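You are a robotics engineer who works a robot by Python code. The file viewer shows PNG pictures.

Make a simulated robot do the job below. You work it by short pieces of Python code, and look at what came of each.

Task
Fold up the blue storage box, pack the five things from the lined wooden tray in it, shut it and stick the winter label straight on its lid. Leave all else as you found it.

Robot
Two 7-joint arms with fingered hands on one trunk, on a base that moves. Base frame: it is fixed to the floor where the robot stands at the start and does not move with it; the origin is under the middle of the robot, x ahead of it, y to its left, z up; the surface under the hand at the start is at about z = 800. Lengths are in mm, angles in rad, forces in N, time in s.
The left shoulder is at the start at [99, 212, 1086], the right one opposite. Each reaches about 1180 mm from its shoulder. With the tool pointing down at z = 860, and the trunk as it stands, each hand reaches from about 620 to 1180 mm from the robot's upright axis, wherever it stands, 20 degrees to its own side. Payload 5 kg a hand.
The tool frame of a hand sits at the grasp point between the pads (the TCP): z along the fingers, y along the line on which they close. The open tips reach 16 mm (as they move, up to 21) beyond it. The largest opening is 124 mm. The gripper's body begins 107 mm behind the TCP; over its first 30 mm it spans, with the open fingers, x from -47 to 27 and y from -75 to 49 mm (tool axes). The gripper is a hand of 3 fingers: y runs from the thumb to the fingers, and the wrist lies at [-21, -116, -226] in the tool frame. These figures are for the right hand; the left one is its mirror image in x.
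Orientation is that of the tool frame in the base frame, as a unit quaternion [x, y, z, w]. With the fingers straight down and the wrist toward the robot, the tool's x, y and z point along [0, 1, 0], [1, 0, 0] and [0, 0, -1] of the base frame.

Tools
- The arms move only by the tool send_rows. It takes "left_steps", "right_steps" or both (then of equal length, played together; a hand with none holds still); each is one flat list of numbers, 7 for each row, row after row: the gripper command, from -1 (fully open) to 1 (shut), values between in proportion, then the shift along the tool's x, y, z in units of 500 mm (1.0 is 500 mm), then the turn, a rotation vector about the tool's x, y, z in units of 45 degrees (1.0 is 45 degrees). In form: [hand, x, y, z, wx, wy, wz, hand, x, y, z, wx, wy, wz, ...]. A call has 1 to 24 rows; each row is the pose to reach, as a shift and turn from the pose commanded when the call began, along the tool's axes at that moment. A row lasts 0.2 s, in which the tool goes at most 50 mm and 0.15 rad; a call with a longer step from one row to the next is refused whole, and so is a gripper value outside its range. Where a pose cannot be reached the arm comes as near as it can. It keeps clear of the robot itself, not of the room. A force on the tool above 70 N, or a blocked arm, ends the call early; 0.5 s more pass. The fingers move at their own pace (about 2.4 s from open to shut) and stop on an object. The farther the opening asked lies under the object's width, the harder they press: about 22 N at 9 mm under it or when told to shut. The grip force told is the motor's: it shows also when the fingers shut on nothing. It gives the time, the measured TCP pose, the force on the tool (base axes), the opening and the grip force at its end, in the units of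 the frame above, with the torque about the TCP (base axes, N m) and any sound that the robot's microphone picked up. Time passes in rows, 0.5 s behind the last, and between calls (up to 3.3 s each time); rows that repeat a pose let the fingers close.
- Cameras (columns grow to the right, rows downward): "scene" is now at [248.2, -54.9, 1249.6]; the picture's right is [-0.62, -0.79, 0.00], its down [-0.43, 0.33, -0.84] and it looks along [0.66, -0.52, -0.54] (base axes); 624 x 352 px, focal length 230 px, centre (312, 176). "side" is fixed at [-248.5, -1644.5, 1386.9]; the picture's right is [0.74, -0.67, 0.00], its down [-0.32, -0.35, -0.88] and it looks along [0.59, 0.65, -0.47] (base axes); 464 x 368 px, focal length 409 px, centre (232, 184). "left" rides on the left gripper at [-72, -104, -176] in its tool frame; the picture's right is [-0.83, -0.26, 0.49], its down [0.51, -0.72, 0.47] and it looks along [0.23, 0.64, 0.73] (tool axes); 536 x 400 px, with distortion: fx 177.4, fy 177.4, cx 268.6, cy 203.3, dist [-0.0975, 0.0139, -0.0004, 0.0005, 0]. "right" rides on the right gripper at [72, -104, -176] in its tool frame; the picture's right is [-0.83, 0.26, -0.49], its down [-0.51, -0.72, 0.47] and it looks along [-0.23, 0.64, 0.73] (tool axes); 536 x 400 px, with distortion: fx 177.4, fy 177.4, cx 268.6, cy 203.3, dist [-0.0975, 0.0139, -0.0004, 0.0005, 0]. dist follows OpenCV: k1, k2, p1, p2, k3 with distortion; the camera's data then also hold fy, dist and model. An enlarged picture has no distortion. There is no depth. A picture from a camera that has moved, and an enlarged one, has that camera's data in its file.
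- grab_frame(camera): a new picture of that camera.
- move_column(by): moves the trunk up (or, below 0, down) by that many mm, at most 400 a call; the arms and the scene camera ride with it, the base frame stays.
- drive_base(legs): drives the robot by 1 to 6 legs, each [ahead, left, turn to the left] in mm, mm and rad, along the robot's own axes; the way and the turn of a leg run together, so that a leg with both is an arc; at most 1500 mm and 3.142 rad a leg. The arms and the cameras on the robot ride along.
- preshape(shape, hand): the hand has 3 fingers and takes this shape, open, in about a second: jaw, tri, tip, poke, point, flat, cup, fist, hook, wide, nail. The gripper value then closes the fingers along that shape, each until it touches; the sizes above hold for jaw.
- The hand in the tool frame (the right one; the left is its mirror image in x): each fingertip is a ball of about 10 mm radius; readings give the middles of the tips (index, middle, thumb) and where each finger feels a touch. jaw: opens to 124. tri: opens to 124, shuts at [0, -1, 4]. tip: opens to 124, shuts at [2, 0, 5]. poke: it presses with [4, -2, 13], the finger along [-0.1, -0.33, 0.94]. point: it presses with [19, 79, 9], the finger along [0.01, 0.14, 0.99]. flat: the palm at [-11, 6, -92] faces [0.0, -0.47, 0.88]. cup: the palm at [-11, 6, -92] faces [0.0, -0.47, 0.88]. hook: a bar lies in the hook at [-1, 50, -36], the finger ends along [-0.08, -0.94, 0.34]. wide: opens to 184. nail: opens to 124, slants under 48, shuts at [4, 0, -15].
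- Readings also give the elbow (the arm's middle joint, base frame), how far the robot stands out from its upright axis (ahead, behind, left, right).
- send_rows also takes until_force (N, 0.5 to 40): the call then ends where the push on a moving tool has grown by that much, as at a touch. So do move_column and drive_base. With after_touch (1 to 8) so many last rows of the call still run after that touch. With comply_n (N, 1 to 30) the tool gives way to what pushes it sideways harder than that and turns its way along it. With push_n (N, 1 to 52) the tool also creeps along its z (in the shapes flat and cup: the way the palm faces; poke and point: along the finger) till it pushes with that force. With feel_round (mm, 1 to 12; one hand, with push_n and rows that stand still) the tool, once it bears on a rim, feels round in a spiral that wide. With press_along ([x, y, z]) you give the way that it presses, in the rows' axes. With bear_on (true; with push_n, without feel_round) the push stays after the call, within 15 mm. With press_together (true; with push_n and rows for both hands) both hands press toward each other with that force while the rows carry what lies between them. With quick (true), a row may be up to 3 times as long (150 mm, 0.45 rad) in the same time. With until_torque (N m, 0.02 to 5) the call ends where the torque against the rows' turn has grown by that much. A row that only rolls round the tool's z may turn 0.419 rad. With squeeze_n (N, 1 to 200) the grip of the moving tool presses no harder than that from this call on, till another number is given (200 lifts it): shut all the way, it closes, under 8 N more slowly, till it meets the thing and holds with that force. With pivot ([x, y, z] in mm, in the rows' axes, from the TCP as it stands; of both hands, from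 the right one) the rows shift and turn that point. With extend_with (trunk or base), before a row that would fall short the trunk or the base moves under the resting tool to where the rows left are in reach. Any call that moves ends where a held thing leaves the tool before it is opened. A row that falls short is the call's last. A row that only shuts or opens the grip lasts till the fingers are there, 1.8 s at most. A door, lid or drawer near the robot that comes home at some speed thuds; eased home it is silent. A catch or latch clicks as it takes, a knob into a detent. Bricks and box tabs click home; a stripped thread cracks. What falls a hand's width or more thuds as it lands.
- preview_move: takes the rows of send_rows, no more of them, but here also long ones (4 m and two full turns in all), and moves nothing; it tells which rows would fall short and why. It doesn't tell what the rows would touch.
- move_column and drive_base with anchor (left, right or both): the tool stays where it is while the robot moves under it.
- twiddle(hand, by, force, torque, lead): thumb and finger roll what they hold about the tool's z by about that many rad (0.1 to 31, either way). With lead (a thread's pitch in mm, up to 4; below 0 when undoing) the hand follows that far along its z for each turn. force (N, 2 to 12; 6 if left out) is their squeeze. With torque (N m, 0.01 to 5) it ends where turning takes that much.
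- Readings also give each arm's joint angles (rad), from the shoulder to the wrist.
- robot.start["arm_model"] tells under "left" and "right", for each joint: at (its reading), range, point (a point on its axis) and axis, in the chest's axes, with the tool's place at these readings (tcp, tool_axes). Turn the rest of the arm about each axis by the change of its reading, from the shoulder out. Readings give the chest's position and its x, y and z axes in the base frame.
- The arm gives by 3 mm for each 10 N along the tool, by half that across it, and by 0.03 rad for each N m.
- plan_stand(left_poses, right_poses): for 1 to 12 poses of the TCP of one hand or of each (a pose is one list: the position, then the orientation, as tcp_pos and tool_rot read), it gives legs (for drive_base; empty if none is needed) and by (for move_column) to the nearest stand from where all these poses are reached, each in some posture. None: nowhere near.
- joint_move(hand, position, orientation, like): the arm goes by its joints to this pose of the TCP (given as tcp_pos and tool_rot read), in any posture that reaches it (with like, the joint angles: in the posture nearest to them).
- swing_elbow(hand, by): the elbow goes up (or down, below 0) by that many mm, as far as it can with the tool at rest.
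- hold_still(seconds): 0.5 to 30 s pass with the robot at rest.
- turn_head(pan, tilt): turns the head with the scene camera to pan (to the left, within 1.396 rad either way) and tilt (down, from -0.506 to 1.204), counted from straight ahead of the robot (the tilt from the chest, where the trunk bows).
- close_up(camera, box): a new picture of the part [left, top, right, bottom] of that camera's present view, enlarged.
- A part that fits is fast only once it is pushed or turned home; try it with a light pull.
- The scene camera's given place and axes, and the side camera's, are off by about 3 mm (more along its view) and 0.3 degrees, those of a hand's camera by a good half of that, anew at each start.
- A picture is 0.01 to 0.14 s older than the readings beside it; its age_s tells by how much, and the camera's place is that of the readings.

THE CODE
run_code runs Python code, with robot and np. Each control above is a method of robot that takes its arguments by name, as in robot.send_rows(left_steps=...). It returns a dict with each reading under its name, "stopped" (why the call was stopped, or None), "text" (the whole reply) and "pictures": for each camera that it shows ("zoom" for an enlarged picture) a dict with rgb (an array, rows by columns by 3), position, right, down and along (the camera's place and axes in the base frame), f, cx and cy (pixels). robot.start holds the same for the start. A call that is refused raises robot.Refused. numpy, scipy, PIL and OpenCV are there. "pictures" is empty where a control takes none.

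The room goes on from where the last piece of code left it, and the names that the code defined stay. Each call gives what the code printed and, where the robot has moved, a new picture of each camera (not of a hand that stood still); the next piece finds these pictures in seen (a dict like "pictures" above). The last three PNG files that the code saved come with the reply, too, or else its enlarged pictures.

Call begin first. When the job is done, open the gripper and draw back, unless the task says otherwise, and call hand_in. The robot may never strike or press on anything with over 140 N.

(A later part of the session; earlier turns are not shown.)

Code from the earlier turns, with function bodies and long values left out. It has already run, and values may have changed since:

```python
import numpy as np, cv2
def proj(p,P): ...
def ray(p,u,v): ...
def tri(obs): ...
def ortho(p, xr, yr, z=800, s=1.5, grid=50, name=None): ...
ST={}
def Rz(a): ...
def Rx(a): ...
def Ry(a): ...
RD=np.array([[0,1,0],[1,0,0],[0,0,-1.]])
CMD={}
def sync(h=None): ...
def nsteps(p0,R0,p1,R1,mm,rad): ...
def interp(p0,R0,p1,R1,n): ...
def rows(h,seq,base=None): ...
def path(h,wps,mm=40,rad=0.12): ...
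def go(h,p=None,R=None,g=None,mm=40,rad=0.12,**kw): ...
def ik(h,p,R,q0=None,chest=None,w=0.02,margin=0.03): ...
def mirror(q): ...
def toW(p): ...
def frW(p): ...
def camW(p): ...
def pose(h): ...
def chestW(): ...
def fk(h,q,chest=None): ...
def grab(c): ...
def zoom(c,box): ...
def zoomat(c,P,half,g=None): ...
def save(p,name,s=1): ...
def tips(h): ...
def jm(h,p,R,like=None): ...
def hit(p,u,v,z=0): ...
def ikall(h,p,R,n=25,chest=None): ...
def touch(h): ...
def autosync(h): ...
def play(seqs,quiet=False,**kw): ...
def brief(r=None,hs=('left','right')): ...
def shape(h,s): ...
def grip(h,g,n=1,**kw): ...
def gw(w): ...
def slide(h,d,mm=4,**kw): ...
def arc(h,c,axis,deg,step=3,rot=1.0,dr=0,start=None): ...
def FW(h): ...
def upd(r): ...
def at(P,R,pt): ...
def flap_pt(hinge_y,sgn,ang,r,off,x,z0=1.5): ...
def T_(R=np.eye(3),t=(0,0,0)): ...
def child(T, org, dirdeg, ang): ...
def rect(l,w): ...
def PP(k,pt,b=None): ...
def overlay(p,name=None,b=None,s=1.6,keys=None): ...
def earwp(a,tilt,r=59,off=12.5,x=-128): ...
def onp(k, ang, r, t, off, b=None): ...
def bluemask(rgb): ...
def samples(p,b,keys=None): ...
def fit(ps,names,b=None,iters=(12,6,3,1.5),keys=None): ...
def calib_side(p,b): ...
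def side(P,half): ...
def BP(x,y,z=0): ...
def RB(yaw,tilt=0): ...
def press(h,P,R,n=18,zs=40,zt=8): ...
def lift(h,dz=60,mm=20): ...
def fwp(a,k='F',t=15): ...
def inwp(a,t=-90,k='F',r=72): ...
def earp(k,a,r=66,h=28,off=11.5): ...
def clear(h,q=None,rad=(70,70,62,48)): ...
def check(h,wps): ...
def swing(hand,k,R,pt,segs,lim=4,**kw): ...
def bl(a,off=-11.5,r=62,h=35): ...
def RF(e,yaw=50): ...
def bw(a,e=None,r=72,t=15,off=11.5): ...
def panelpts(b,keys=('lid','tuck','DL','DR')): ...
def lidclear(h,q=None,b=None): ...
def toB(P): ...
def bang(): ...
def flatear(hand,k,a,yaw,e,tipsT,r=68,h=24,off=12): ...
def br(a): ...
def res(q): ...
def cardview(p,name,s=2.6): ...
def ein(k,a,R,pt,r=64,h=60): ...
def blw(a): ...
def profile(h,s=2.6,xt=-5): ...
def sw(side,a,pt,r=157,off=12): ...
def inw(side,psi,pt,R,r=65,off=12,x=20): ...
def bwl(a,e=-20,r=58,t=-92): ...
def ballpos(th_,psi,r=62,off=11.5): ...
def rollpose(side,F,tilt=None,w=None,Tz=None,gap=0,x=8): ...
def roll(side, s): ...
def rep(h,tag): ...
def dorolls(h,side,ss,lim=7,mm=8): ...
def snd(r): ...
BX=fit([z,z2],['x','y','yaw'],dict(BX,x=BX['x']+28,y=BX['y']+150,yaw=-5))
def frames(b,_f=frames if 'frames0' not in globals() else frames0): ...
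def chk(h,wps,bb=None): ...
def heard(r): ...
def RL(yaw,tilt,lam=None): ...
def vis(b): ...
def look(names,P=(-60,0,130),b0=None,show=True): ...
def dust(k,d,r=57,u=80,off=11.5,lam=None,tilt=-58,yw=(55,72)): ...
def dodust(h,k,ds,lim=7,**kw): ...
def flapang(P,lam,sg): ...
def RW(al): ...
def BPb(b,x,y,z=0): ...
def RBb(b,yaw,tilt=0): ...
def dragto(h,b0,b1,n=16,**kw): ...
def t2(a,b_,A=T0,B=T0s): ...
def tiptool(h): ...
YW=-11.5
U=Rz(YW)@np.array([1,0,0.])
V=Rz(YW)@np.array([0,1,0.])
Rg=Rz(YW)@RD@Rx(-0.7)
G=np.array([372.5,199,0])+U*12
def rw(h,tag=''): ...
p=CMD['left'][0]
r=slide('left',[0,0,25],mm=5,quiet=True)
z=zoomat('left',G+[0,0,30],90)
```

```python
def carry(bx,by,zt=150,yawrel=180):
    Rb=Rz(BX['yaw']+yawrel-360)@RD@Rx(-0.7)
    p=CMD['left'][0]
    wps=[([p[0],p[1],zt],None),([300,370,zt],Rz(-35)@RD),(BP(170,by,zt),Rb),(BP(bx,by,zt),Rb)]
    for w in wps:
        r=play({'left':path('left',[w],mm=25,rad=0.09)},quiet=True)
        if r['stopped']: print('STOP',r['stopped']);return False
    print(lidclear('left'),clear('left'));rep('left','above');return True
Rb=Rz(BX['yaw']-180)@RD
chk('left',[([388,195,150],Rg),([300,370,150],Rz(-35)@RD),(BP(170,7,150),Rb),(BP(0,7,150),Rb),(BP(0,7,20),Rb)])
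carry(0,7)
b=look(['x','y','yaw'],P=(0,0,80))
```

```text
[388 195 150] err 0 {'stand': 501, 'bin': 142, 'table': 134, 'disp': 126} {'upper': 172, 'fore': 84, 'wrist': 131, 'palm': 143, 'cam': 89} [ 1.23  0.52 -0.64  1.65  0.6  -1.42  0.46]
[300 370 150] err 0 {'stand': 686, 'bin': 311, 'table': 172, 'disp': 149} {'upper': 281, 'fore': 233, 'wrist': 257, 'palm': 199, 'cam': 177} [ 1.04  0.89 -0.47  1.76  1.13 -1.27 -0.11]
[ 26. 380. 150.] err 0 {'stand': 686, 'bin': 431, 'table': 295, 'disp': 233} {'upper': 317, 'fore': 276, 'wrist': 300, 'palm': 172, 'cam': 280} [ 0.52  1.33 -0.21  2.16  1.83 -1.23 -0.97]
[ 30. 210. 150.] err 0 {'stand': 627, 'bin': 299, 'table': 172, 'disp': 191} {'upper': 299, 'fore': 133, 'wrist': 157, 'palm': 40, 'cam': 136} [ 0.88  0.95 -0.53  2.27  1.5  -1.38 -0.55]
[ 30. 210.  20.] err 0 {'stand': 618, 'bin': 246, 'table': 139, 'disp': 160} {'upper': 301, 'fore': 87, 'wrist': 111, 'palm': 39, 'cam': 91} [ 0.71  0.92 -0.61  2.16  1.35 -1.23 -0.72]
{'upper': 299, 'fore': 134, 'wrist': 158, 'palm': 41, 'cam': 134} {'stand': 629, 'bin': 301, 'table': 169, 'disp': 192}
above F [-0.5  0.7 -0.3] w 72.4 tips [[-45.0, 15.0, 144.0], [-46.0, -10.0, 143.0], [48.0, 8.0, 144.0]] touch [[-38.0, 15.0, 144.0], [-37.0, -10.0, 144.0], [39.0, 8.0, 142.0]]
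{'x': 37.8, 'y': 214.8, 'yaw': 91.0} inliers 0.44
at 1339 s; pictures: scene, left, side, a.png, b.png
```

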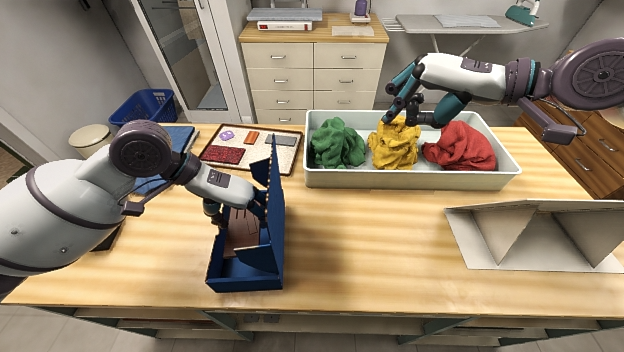

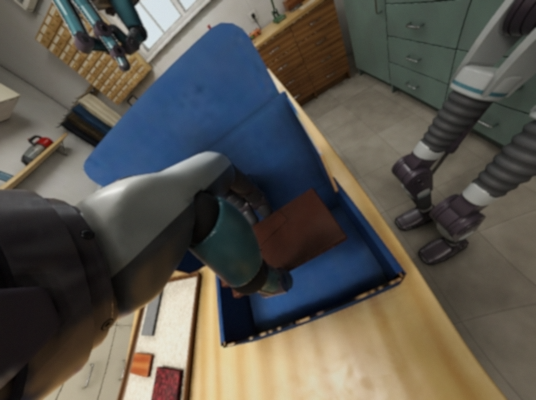

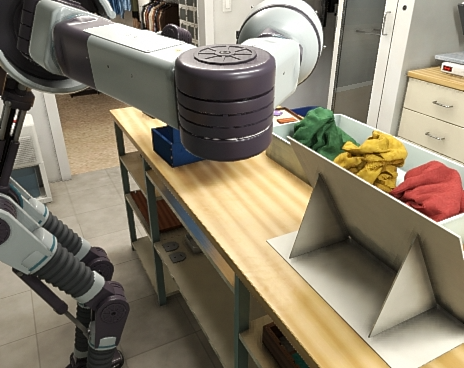

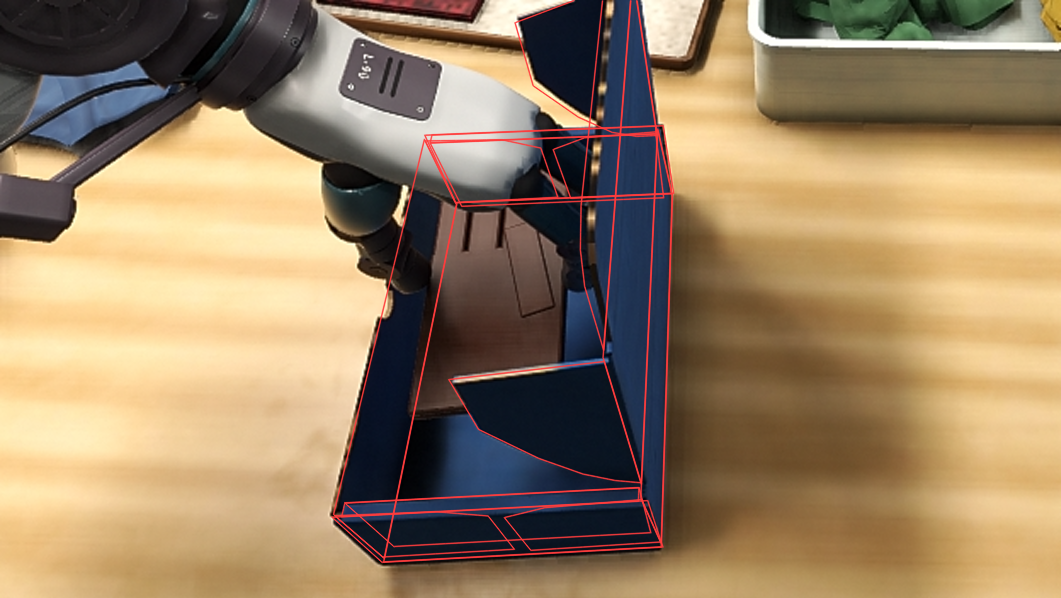

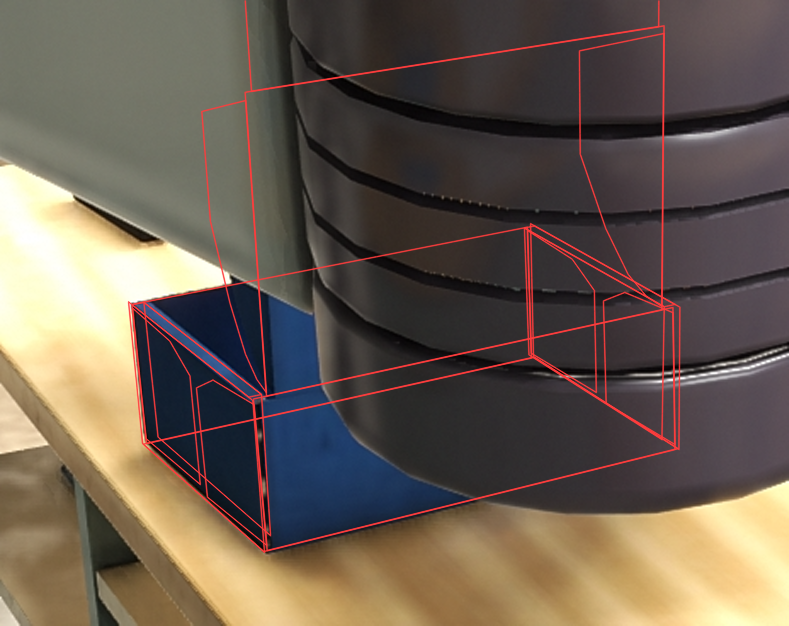

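```python
def place(bx,by,z0,wopen,zfast=25,f=2.5):
    r=go('left',BP(bx,by,z0+zfast),mm=10,until_force=4,quiet=True)
    if r['stopped']: print('early',r['stopped']);rep('left','');return False
    r=go('left',BP(bx,by,z0-6),mm=3,until_force=f,quiet=True);rep('left','touch z=%.1f'%pose('left')[0][2]);print(r['stopped'])
    return True
def release(wopen,zt=150):
    sync('left');grip('left',gw(wopen),2,quiet=True);rep('left','open')
    r=slide('left',[0,0,20],mm=6,quiet=True);p=CMD['left'][0]
    r=go('left',[p[0],p[1],zt],mm=20,quiet=True)
    go('left',BP(170,0,zt),mm=25,quiet=True)
if place(-1,7,19,86): release(86)
z=zoomat('scene',BP(0,0,30),65);save(z['rgb'],'a.png')
```

```text
touch z=19.2 F [0.5 1.  2.4] w 71.2 tips [[-48.0, 16.0, 14.0], [-47.0, -8.0, 15.0], [45.0, 9.0, 16.0]] touch [[-41.0, 16.0, 15.0], [-40.0, -8.0, 13.0], [37.0, 7.0, 14.0]]
stopped in row 10 (left hand): the force on the tool changed by as much as was asked; the commanded pose now lies on the row's line, as far along as the tool got
open F [0.1 0.2 0.3] w 85.6 tips [[-56.0, 17.0, 15.0], [-59.0, -8.0, 16.0], [51.0, 7.0, 15.0]] touch []
at 1353 s; pictures: scene, left, side, a.png
```

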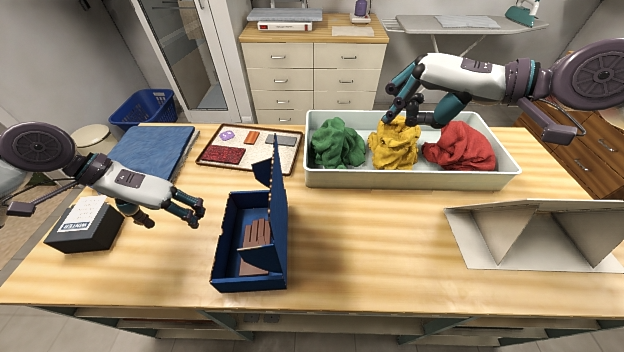

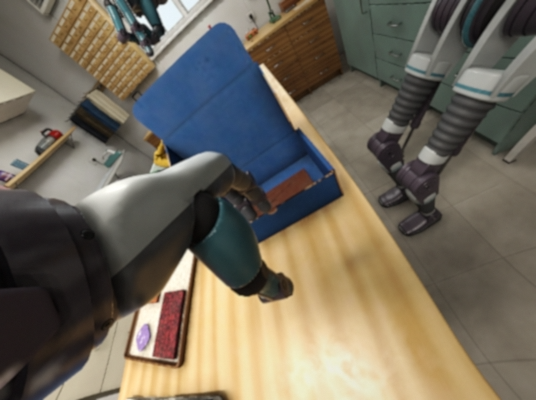

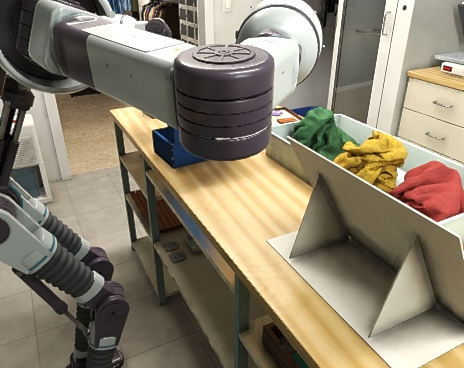

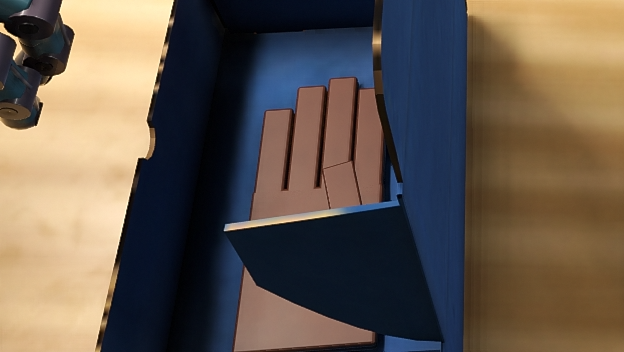

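```python
b=look(['x','y','yaw','lid'],P=(0,0,80),show=False);BX.update(b)
ortho(zoomat('scene',BP(0,0,30),75),(-110,180),(90,330),z=14,s=2.5,name='c.png')
S=np.array([410,378.5,0]);Gs=S+U*(-43-7.5+57.5)
def totray(P,R,w,z=42):
    play({'left':path('left',[([300,390,150],Rz(-35)@RD,gw(w))],mm=35,rad=0.12)},quiet=True)
    go('left',P+[0,0,110],R,gw(w),mm=25,quiet=True)
    go('left',P+[0,0,z],R,mm=12,quiet=True)
    print(clear('left'),lidclear('left'));rw('left')
    zz=zoomat('left',P+[0,0,14],90)
    im=ortho(zz,(P[0]-100,P[0]+110),(P[1]-130,P[1]+110),z=15,s=3.5,grid=25)
    for t in tips('left'): cv2.circle(im,(int((P[1]+110-t[1])*3.5),int((P[0]+110-t[0])*3.5)),35,(0,255,0),1)
    save(im,'b.png')
totray(Gs,Rg,95)
```

```text
{'x': 37.2, 'y': 206.0, 'yaw': 91.6, 'lid': -2.4} inliers 0.49
{'stand': 683, 'bin': 229, 'table': 129, 'disp': 96} {'upper': 234, 'fore': 194, 'wrist': 233, 'palm': 245, 'cam': 162}
 p [417.6 378.2  43.1] F [-0.3 -0.2 -0.1] w 92.3 gf 0.0 tips [[471.1, 357.9, 39.3], [477.3, 380.6, 39.5], [360.8, 390.7, 38.7]] touch []
at 1358 s; pictures: scene, left, side, c.png, b.png
```

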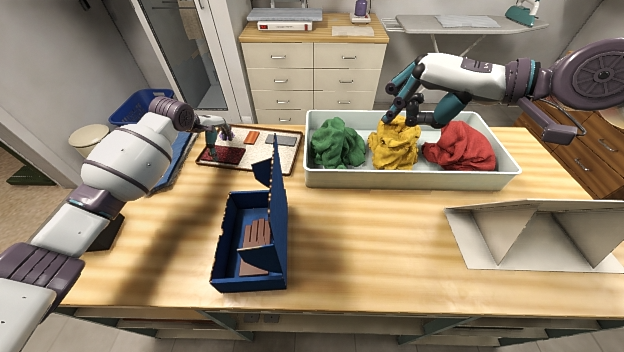

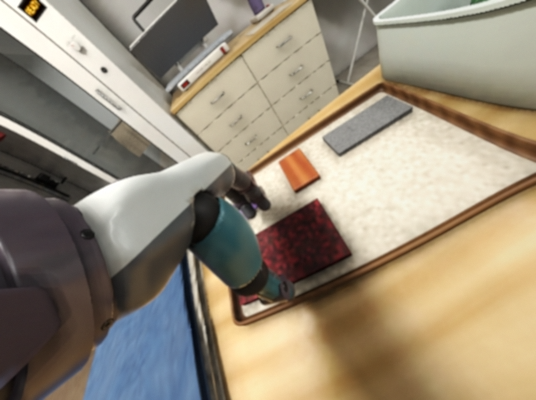

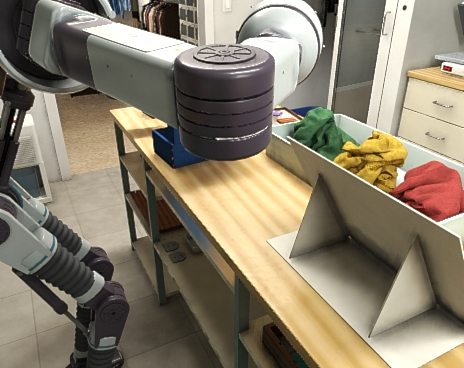

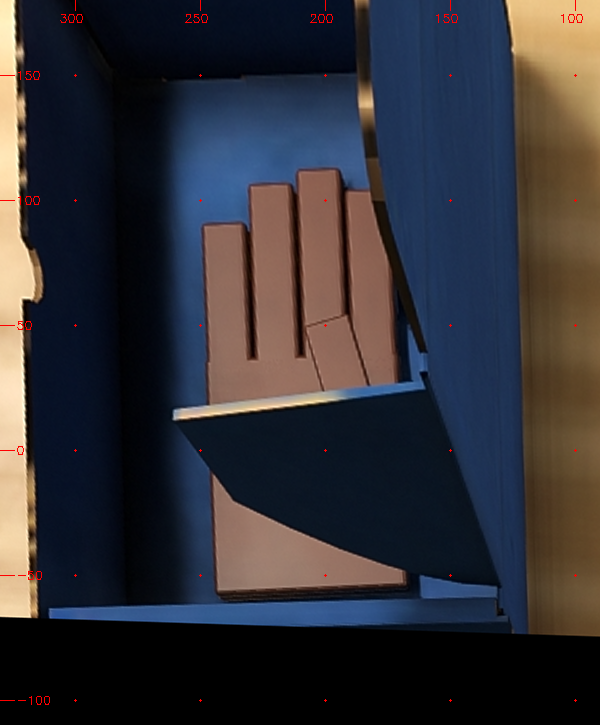

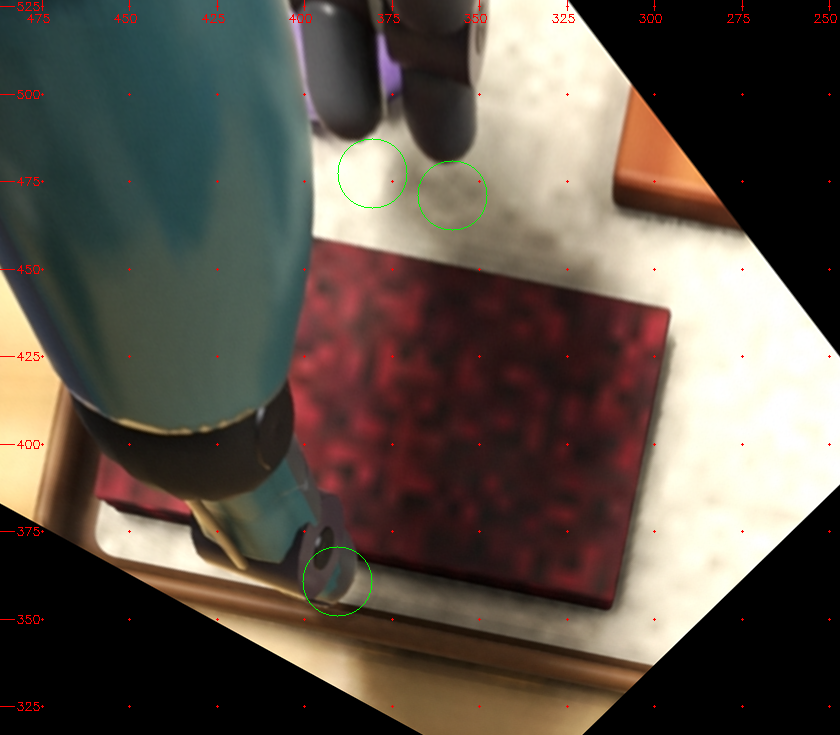

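```python
sync('left');p=CMD['left'][0]
r=go('left',[p[0],p[1],17],mm=3,until_force=2.5,quiet=True);rw('left','down')
```

```text
down p [416.3 378.   33.5] F [ 0.1 -0.9  1.2] w 92.3 gf 0.1 tips [[469.8, 357.6, 29.5], [476.0, 380.3, 29.7], [359.5, 390.5, 29.2]] touch [None, None, [350.9, 386.2, 17.9]]
at 1360 s; pictures: scene, left, side
```

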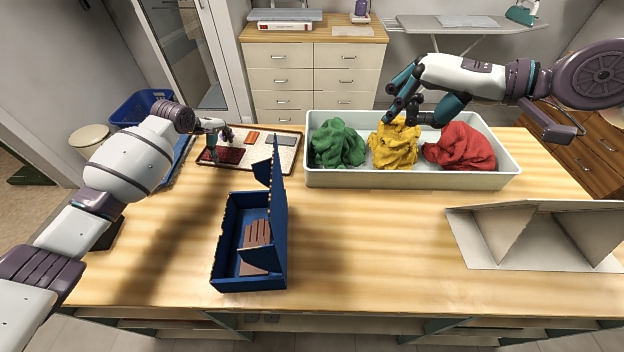

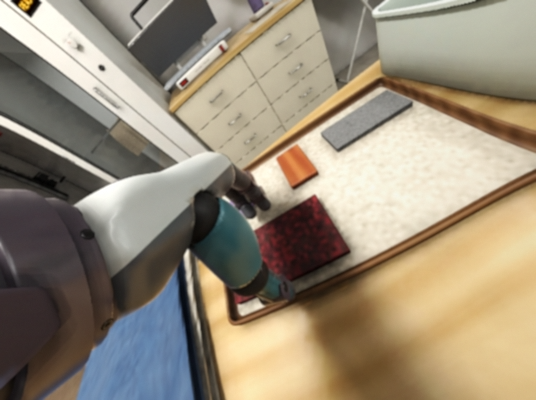

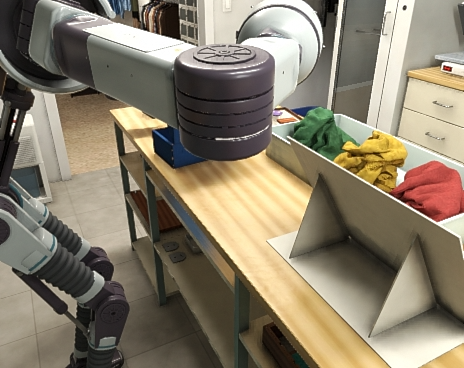

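```python
sync('left');slide('left',U*4.5+[0,0,1.5],quiet=True);p=CMD['left'][0]
r=go('left',[p[0],p[1],17],mm=3,until_force=3,quiet=True);rw('left','down')
```

```text
down p [420.2 377.3  26.8] F [-0.5  0.2 -0.2] w 92.2 gf 0.0 tips [[473.7, 356.9, 22.7], [480.0, 379.6, 22.8], [362.3, 389.3, 22.7]] touch [None, None, [369.6, 387.8, 17.1]]
at 1362 s; pictures: scene, left, side
```

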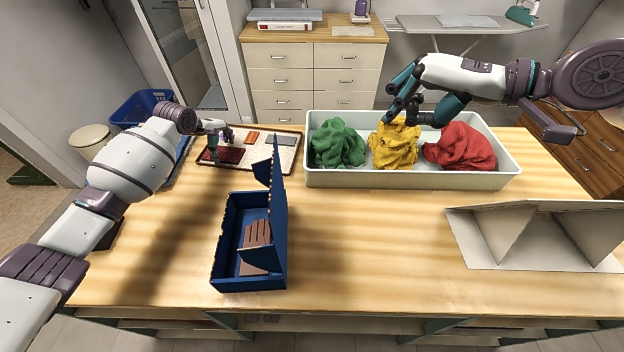

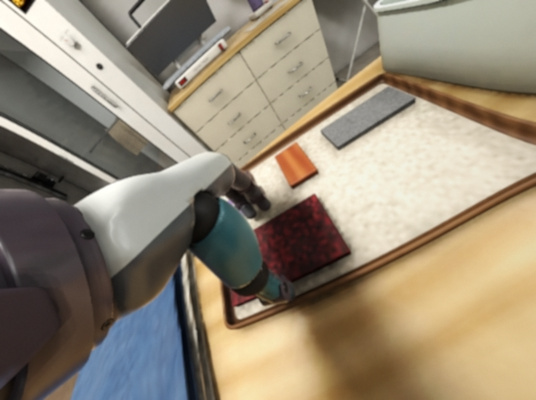

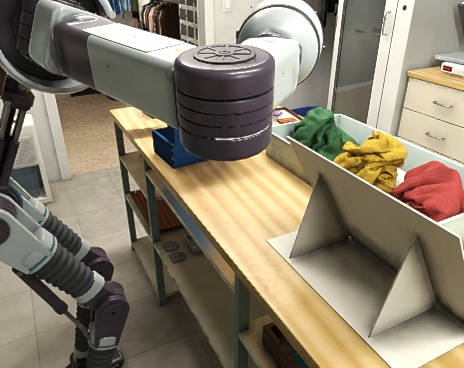

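```python
sync('left');slide('left',U*9+[0,0,-0.5],mm=2.5,quiet=True);rw('left','pushed')
sync('left');slide('left',-U*2,mm=2,quiet=True);p=CMD['left'][0]
r=go('left',[p[0],p[1],17],mm=2,until_force=3,quiet=True);rw('left','down')
```

```text
pushed p [430.  375.4  27.6] F [-0.7 -0.6  0.9] w 91.4 gf 0.1 tips [[483.5, 355.0, 23.6], [489.7, 377.7, 23.7], [373.5, 387.6, 24.0]] touch []
down p [426.7 375.4  20.3] F [0.  0.  1.3] w 91.5 gf 0.1 tips [[480.2, 355.1, 16.3], [486.5, 377.8, 16.5], [369.9, 387.8, 16.5]] touch [None, None, [361.3, 383.7, 5.4]]
at 1366 s; pictures: scene, left, side
```

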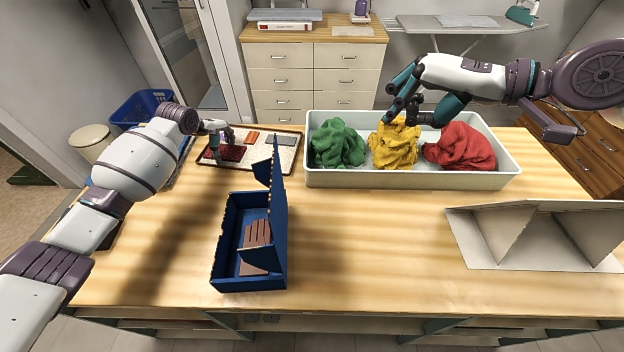

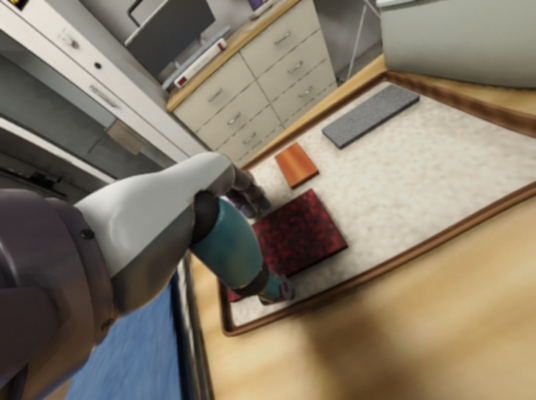

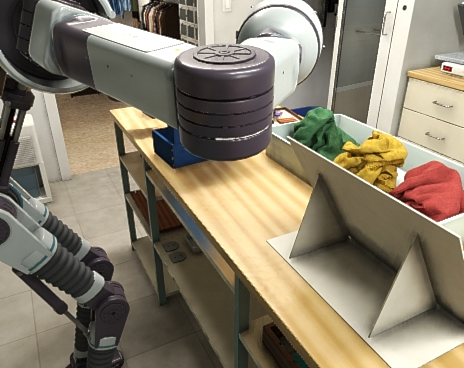

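```python
def pick(w,sq=14):
    sync('left');slide('left',[0,0,0.7],quiet=True)
    r=grip('left',gw(w),3,squeeze_n=sq,quiet=True);rw('left','shut')
    sync('left');r=slide('left',[0,0,25],mm=5,quiet=True);rw('left','up');print(r['stopped'])
    return r['stopped'] is None and ST['left_grip_force']>sq*0.6
if pick(68):
    z=zoomat('left',pose('left')[0],90);save(z['rgb'],'a.png')
    carry(10,0)
z=zoomat('scene',BP(0,0,100),90);save(z['rgb'],'b.png')
```

```text
shut p [426.5 375.9  20.9] F [-0.1 -0.1  0.7] w 70.9 gf 10.5 tips [[466.7, 357.8, 16.8], [472.7, 381.2, 16.8], [378.5, 386.1, 17.2]] touch [[460.3, 359.6, 16.2], [465.2, 383.0, 16.5], [383.4, 383.9, 15.7]]
up p [427.3 375.5  46.6] F [ 0.   0.3 -1. ] w 70.2 gf 6.3 tips [[466.4, 358.0, 41.5], [472.9, 382.2, 42.3], [379.9, 385.5, 42.2]] touch [[459.5, 359.3, 42.3], [465.0, 382.4, 41.9], [387.1, 383.9, 42.0]]
None
at 1370 s; pictures: scene, left, side, b.png
```

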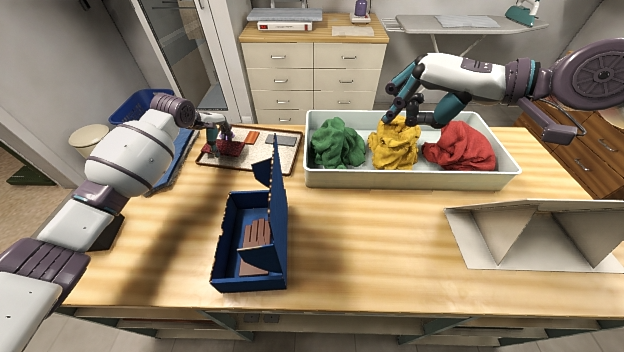

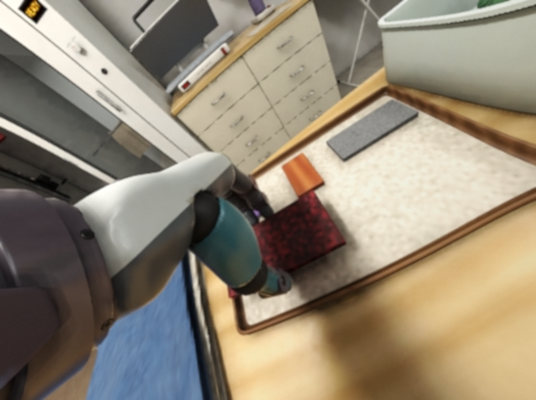

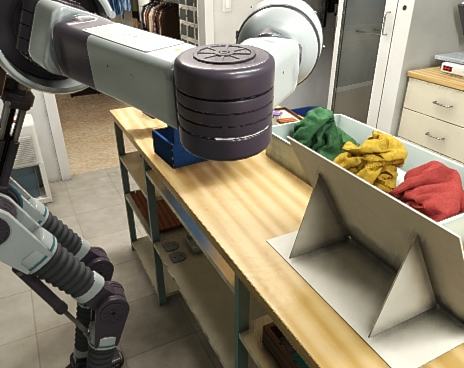

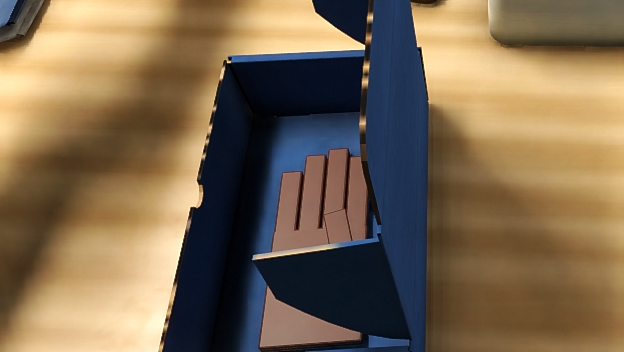

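```python
grip('left',gw(62),2,quiet=True);rw('left','tight')
z=zoomat('left',pose('left')[0],90);save(z['rgb'],'a.png')
if ST['left_grip_force']>9: carry(9,0)
z=zoomat('scene',BP(0,0,100),90);save(z['rgb'],'b.png')
```

```text
tight p [427.4 375.5  46.6] F [ 0.1 -0.1 -0.6] w 69.3 gf 14.5 tips [[466.5, 357.9, 41.5], [472.4, 383.3, 42.2], [380.0, 385.4, 42.2]] touch [[459.7, 359.4, 41.4], [464.5, 384.3, 42.3], [386.7, 383.5, 42.1]]
{'upper': 302, 'fore': 144, 'wrist': 168, 'palm': 51, 'cam': 145} {'stand': 630, 'bin': 297, 'table': 165, 'disp': 186}
above F [-0.8  0.  -0.7] w 68.9 tips [[-33.0, 7.0, 145.0], [-34.0, -19.0, 145.0], [57.0, -2.0, 145.0]] touch [[-26.0, 7.0, 145.0], [-25.0, -17.0, 145.0], [48.0, -2.0, 146.0]]
at 1378 s; pictures: scene, left, side, a.png, b.png
```

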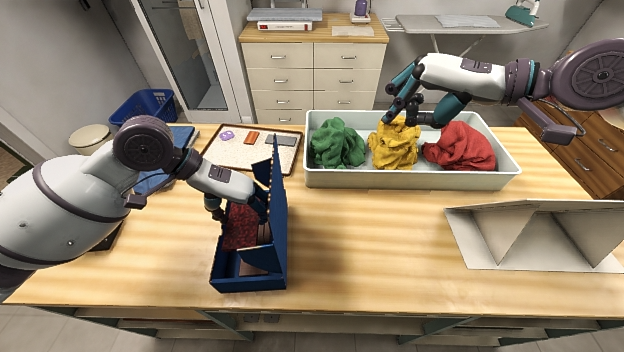

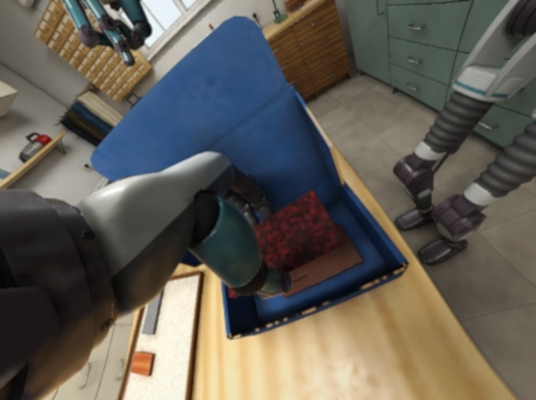

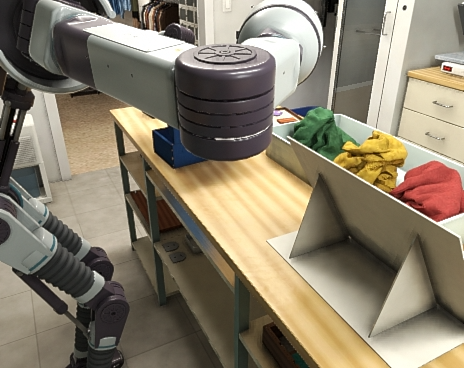

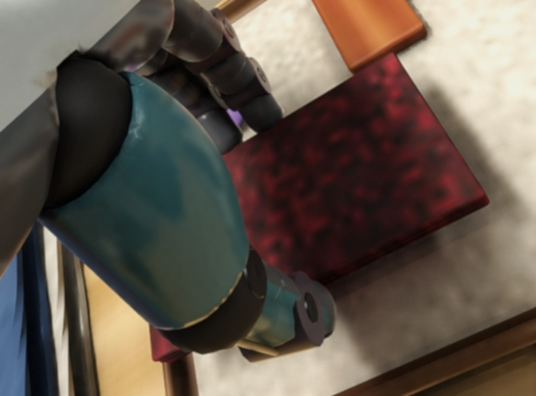

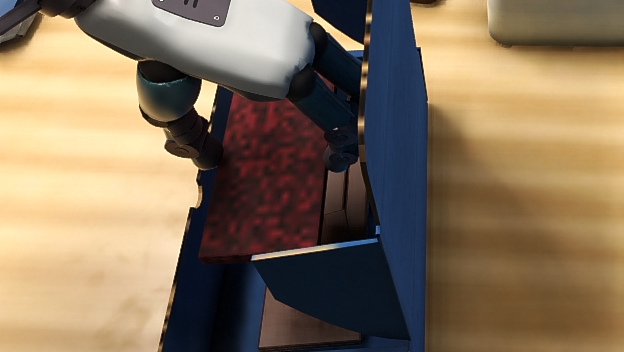

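```python
go('left',BP(6,0,140),mm=8,quiet=True)
if place(6,0,29,82): release(82)
b=look(['x','y','yaw','lid'],P=(0,0,80),show=False);BX.update(b)
ortho(zoomat('scene',BP(0,0,30),80),(-110,180),(90,330),z=24,s=2.5,name='c.png')
E=np.array([486,160,0.])
chk('left',[([300,390,150],Rz(-35)@RD),(E+[0,0,110],Rg),(E+[0,0,20],Rg)])
```

```text
touch z=29.6 F [-0.6  0.2  1. ] w 68.3 tips [[-34.0, 7.0, 25.0], [-36.0, -19.0, 25.0], [54.0, -2.0, 25.0]] touch [[-27.0, 7.0, 25.0], [-28.0, -17.0, 25.0], [47.0, -3.0, 24.0]]
stopped in row 11 (left hand): the force on the tool changed by as much as was asked; the commanded pose now lies on the row's line, as far along as the tool got
open F [-0.1 -0.1  0.5] w 82.5 tips [[-45.0, 7.0, 25.0], [-43.0, -18.0, 26.0], [59.0, -2.0, 24.0]] touch []
{'x': 36.8, 'y': 206.2, 'yaw': 91.7, 'lid': -2.7} inliers 0.50
[300 390 150] err 0 {'stand': 687, 'bin': 328, 'table': 183, 'disp': 155} {'upper': 296, 'fore': 257, 'wrist': 281, 'palm': 220, 'cam': 201} [ 1.04  0.92 -0.47  1.74  1.17 -1.25 -0.14]
[486. 160. 110.] err 0 {'stand': 499, 'bin': 92, 'table': 159, 'disp': 179} {'upper': 131, 'fore': 65, 'wrist': 189, 'palm': 201, 'cam': 179} [ 1.35  0.36 -0.72  1.27  0.57 -1.24  0.36]
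[486. 160.  20.] err 0 {'stand': 499, 'bin': 15, 'table': 129, 'disp': 174} {'upper': 118, 'fore': 38, 'wrist': 179, 'palm': 191, 'cam': 175} [ 1.28  0.34 -0.74  1.18  0.53 -1.1   0.35]
at 1391 s; pictures: scene, left, side, c.png
```

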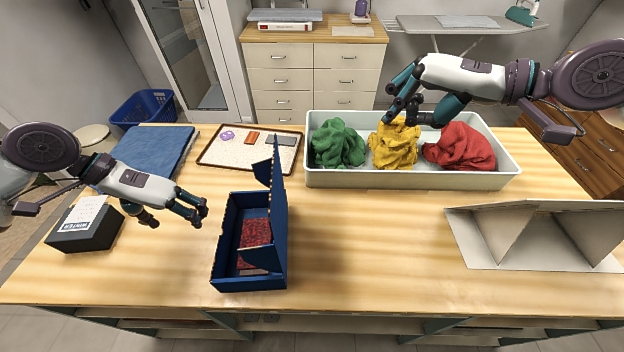

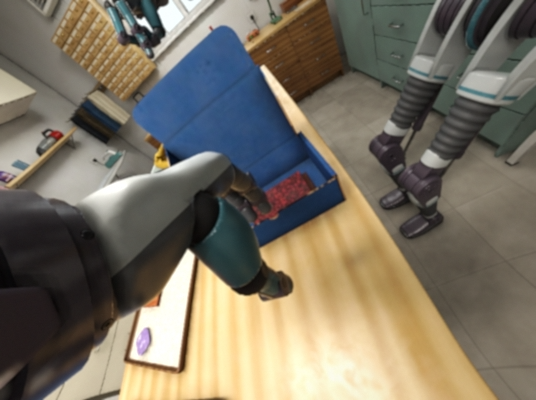

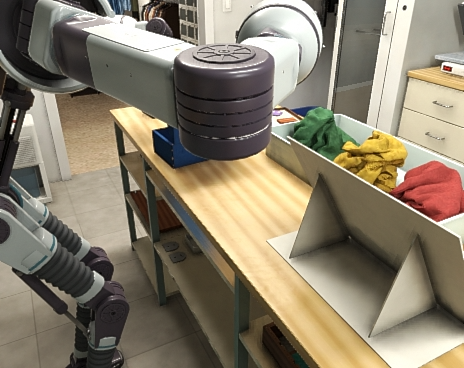

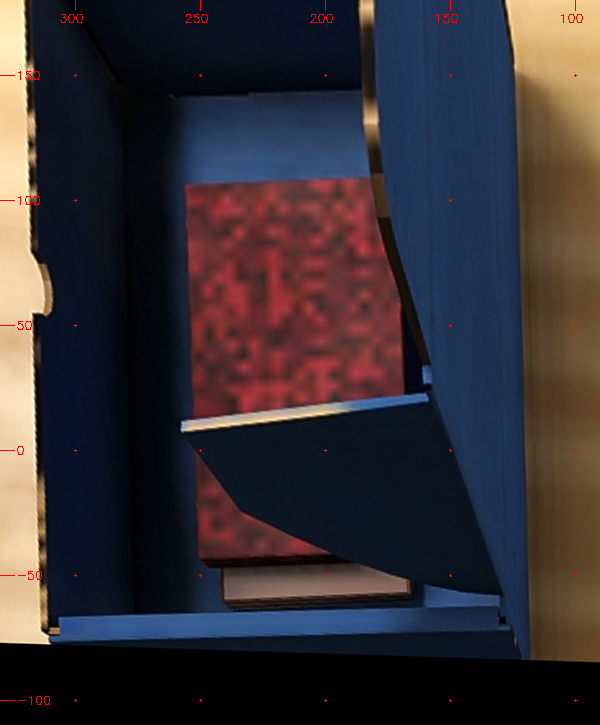

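```python
totray(E-U*2,Rg,68)
```

```text
{'stand': 499, 'bin': 32, 'table': 131, 'disp': 173} {'upper': 120, 'fore': 41, 'wrist': 180, 'palm': 192, 'cam': 173}
 p [482.1 160.8  44.5] F [0.5 0.  0.6] w 67.5 gf 0.0 tips [[522.5, 143.1, 39.9], [527.8, 168.0, 39.4], [438.6, 169.5, 39.3]] touch []
at 1399 s; pictures: scene, left, side, b.png
```

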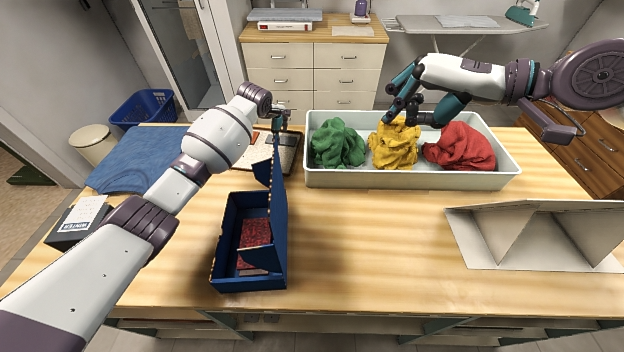

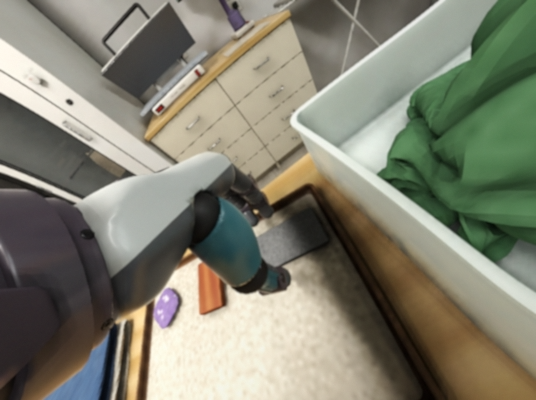

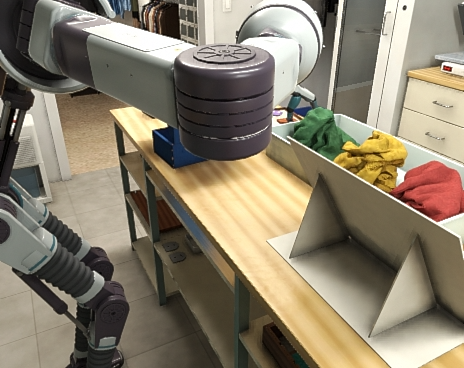

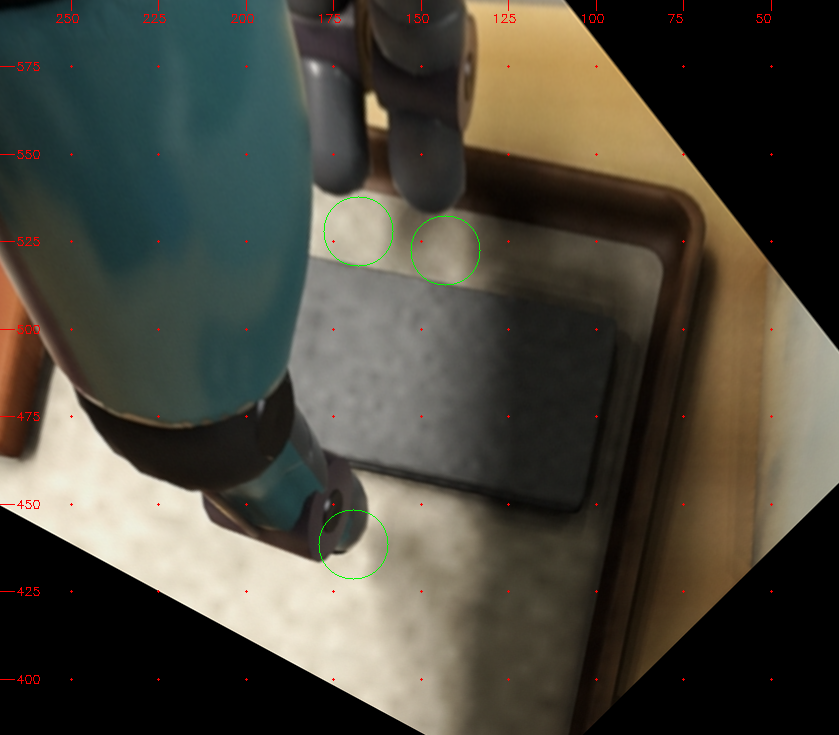

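```python
sync('left');p=CMD['left'][0]+U*2.5
go('left',[p[0],p[1],38],mm=4,quiet=True)
r=go('left',[p[0],p[1],17],mm=3,until_force=3,quiet=True);rw('left','down')
if pose('left')[0][2]<23.5:
    sync('left');slide('left',-U*1.5+[0,0,0.3],quiet=True)
    ok=pick(38);print(ok)
z=zoomat('left',pose('left')[0],90);save(z['rgb'],'a.png')
```

```text
down p [486.3 160.1  20.6] F [-0.6 -0.2 -0.5] w 67.4 gf 0.1 tips [[526.8, 142.3, 15.9], [532.0, 167.2, 15.4], [442.8, 168.7, 15.6]] touch []
shut p [484.3 160.4  23.8] F [ 0.2 -0.   0.2] w 46.3 gf 14.1 tips [[514.4, 145.9, 18.8], [519.0, 169.8, 20.2], [451.8, 167.3, 20.1]] touch [[506.8, 147.6, 17.0], [511.5, 171.1, 17.5], [459.5, 165.1, 15.9]]
up p [484.  160.5  46.3] F [-0.5 -0.  -0.2] w 43.6 gf 5.0 tips [[513.1, 146.4, 41.5], [517.4, 169.6, 41.5], [451.2, 167.2, 41.9]] touch [[506.8, 147.5, 39.3], [512.2, 170.8, 37.6], [456.4, 165.4, 37.1]]
None
False
at 1406 s; pictures: scene, left, side, a.png
```

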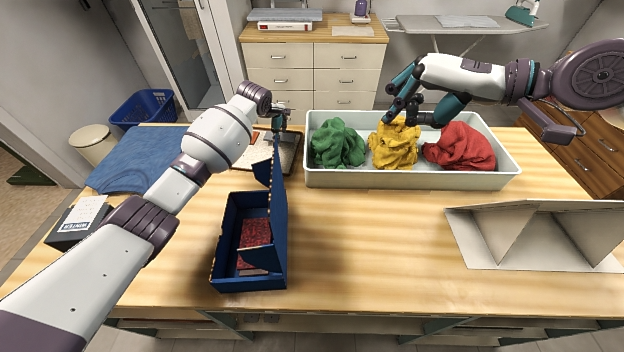

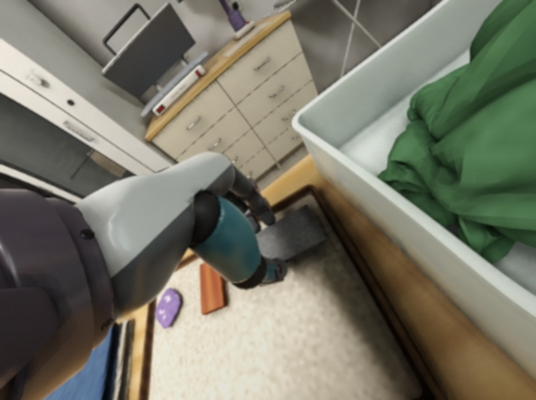

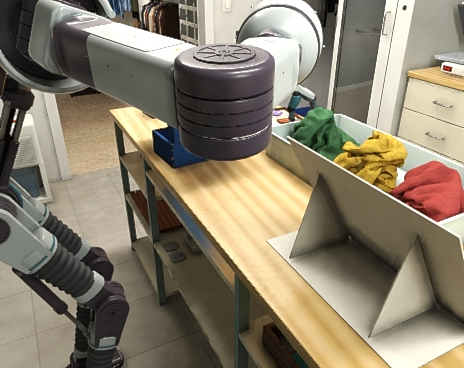

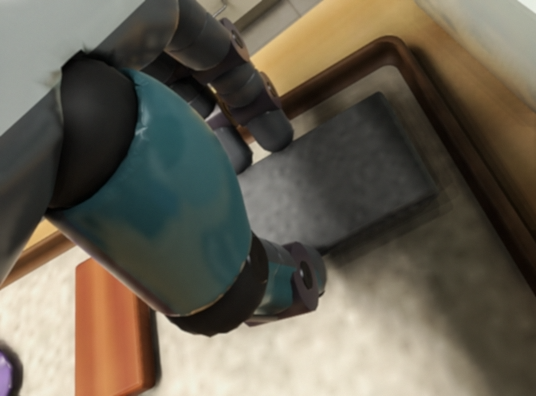

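```python
sync('left');p=CMD['left'][0]-U*6
go('left',[p[0],p[1],34],mm=4,quiet=True)
r=go('left',[p[0],p[1],18],mm=2,until_force=2,quiet=True);rw('left','setdown')
sync('left');grip('left',gw(64),2,quiet=True);rw('left','open')
r=play({'left':[CMD['left']]*6},push_n=3,quiet=True);rw('left','pressed')
r=play({'left':[CMD['left']+(gw(36),)]*3},squeeze_n=12,push_n=2,quiet=True);rw('left','shut')
```

```text
setdown p [476.4 161.   23.1] F [-0.6 -0.6  0.6] w 44.0 gf 5.0 tips [[505.5, 146.9, 18.2], [509.8, 170.1, 18.2], [443.6, 167.7, 18.8]] touch [[499.3, 148.8, 15.3], [504.1, 170.9, 15.2], [448.4, 167.1, 13.7]]
open p [477.8 161.9  22.7] F [-0.1 -0.   0.4] w 64.1 gf 0.0 tips [[517.2, 146.3, 18.9], [520.8, 169.4, 18.0], [436.2, 170.3, 18.5]] touch []
pressed p [477.3 162.8  20.8] F [0.1 0.4 2.1] w 63.7 gf 0.0 tips [[516.7, 147.2, 16.8], [520.3, 170.3, 16.0], [435.7, 171.2, 16.7]] touch [None, None, [428.2, 167.9, 3.3]]
shut p [479.2 162.3  20.9] F [-0.5  0.1  1.4] w 45.8 gf 12.1 tips [[507.1, 147.4, 15.8], [513.0, 171.4, 15.8], [444.7, 170.3, 17.0]] touch [[499.9, 148.8, 15.1], [504.7, 174.1, 14.9], [450.1, 168.1, 13.8]]
at 1414 s; pictures: scene, left, side
```

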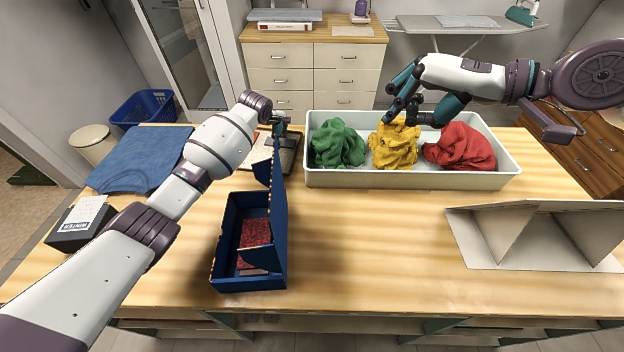

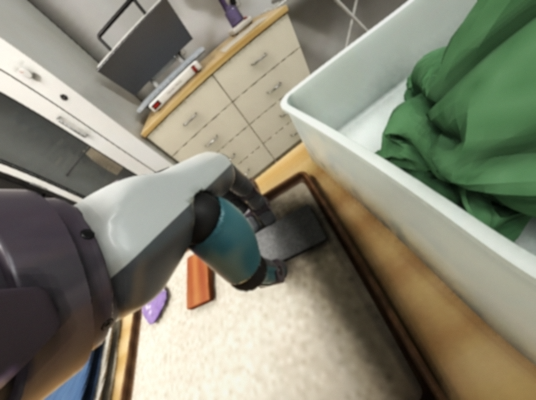

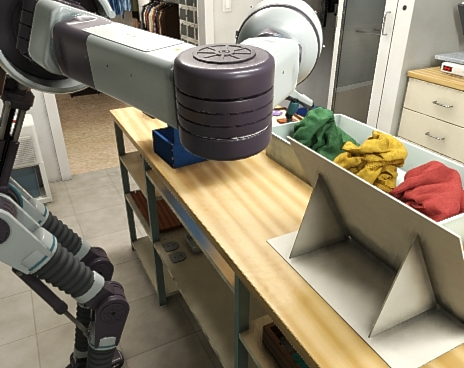

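```python
sync('left');r=slide('left',[0,0,25],mm=5,quiet=True);play({'left':[CMD['left']]*5},quiet=True);rw('left','up')
if ST['left_grip_force']>8 and carry(3,0):
    if ST['left_grip_force']>6 and place(3,0,41,60): release(60)
ortho(zoomat('scene',BP(0,0,30),80),(-110,180),(90,330),z=34,s=2.5,name='c.png')
```

```text
up p [478.2 161.7  44.7] F [ 0.1 -0.3 -0.3] w 44.7 gf 12.0 tips [[506.1, 146.8, 39.6], [511.4, 170.3, 41.6], [443.7, 169.7, 40.8]] touch [[499.1, 148.6, 38.4], [504.6, 172.9, 39.4], [451.0, 167.1, 37.4]]
{'upper': 298, 'fore': 138, 'wrist': 162, 'palm': 44, 'cam': 140} {'stand': 623, 'bin': 293, 'table': 157, 'disp': 183}
above F [-0.1 -0.1 -0.2] w 43.9 tips [[-28.0, 9.0, 144.0], [-28.0, -15.0, 145.0], [37.0, -1.0, 145.0]] touch [[-21.0, 10.0, 144.0], [-22.0, -15.0, 144.0], [31.0, -0.0, 141.0]]
touch z=44.4 F [0.5 0.2 0.8] w 43.4 tips [[-26.0, 9.0, 40.0], [-27.0, -14.0, 40.0], [38.0, -0.0, 40.0]] touch [[-19.0, 9.0, 38.0], [-19.0, -15.0, 37.0], [32.0, 0.0, 36.0]]
stopped in row 10 (left hand): the force on the tool changed by as much as was asked; the commanded pose now lies on the row's line, as far along as the tool got
open F [0.1 0.1 0.3] w 59.8 tips [[-35.0, 10.0, 40.0], [-36.0, -14.0, 40.0], [45.0, 1.0, 41.0]] touch []
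at 1437 s; pictures: scene, left, side, c.png
```

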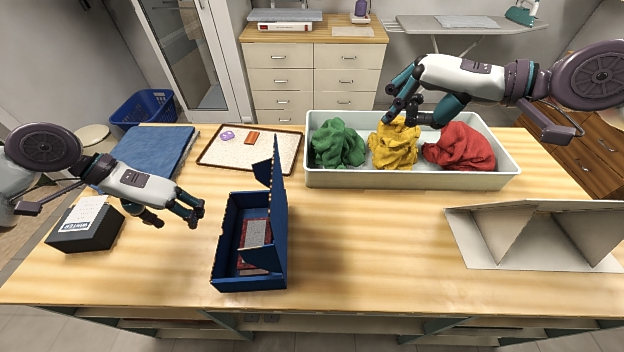

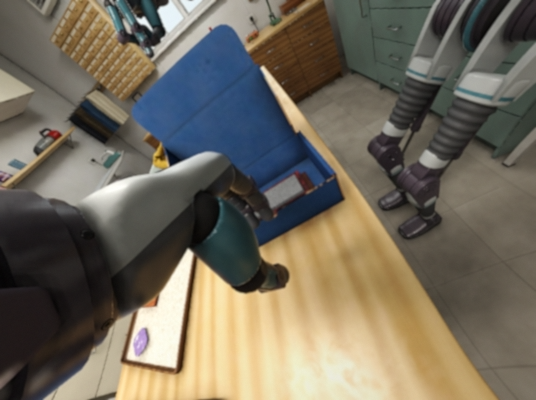

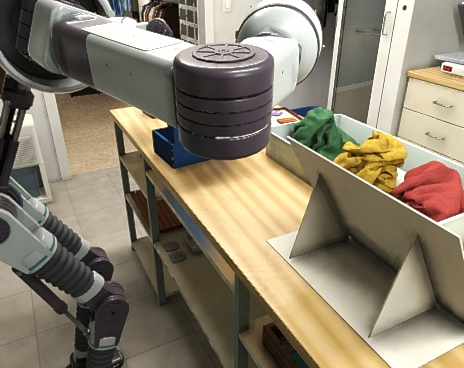

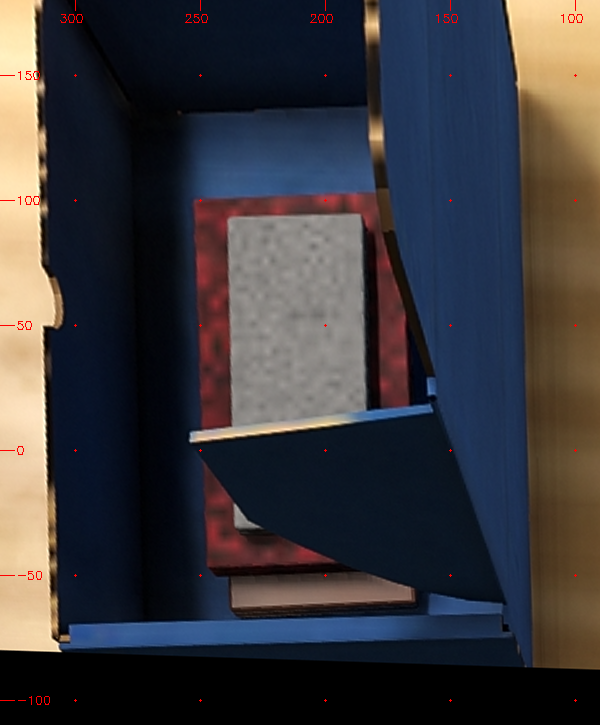

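```python
C=np.array([508,283,0.])
totray(C+U*(40.5+8-57.5)-V*3,Rg,96)
```

```text
{'stand': 616, 'bin': 136, 'table': 142, 'disp': 143} {'upper': 160, 'fore': 125, 'wrist': 230, 'palm': 242, 'cam': 201}
 p [498.7 281.4  41. ] F [ 0.1 -0.1  1.6] w 96.1 gf 0.0 tips [[552.8, 262.4, 36.3], [559.2, 285.5, 36.3], [441.3, 293.2, 36.7]] touch []
at 1443 s; pictures: scene, left, side, b.png
```

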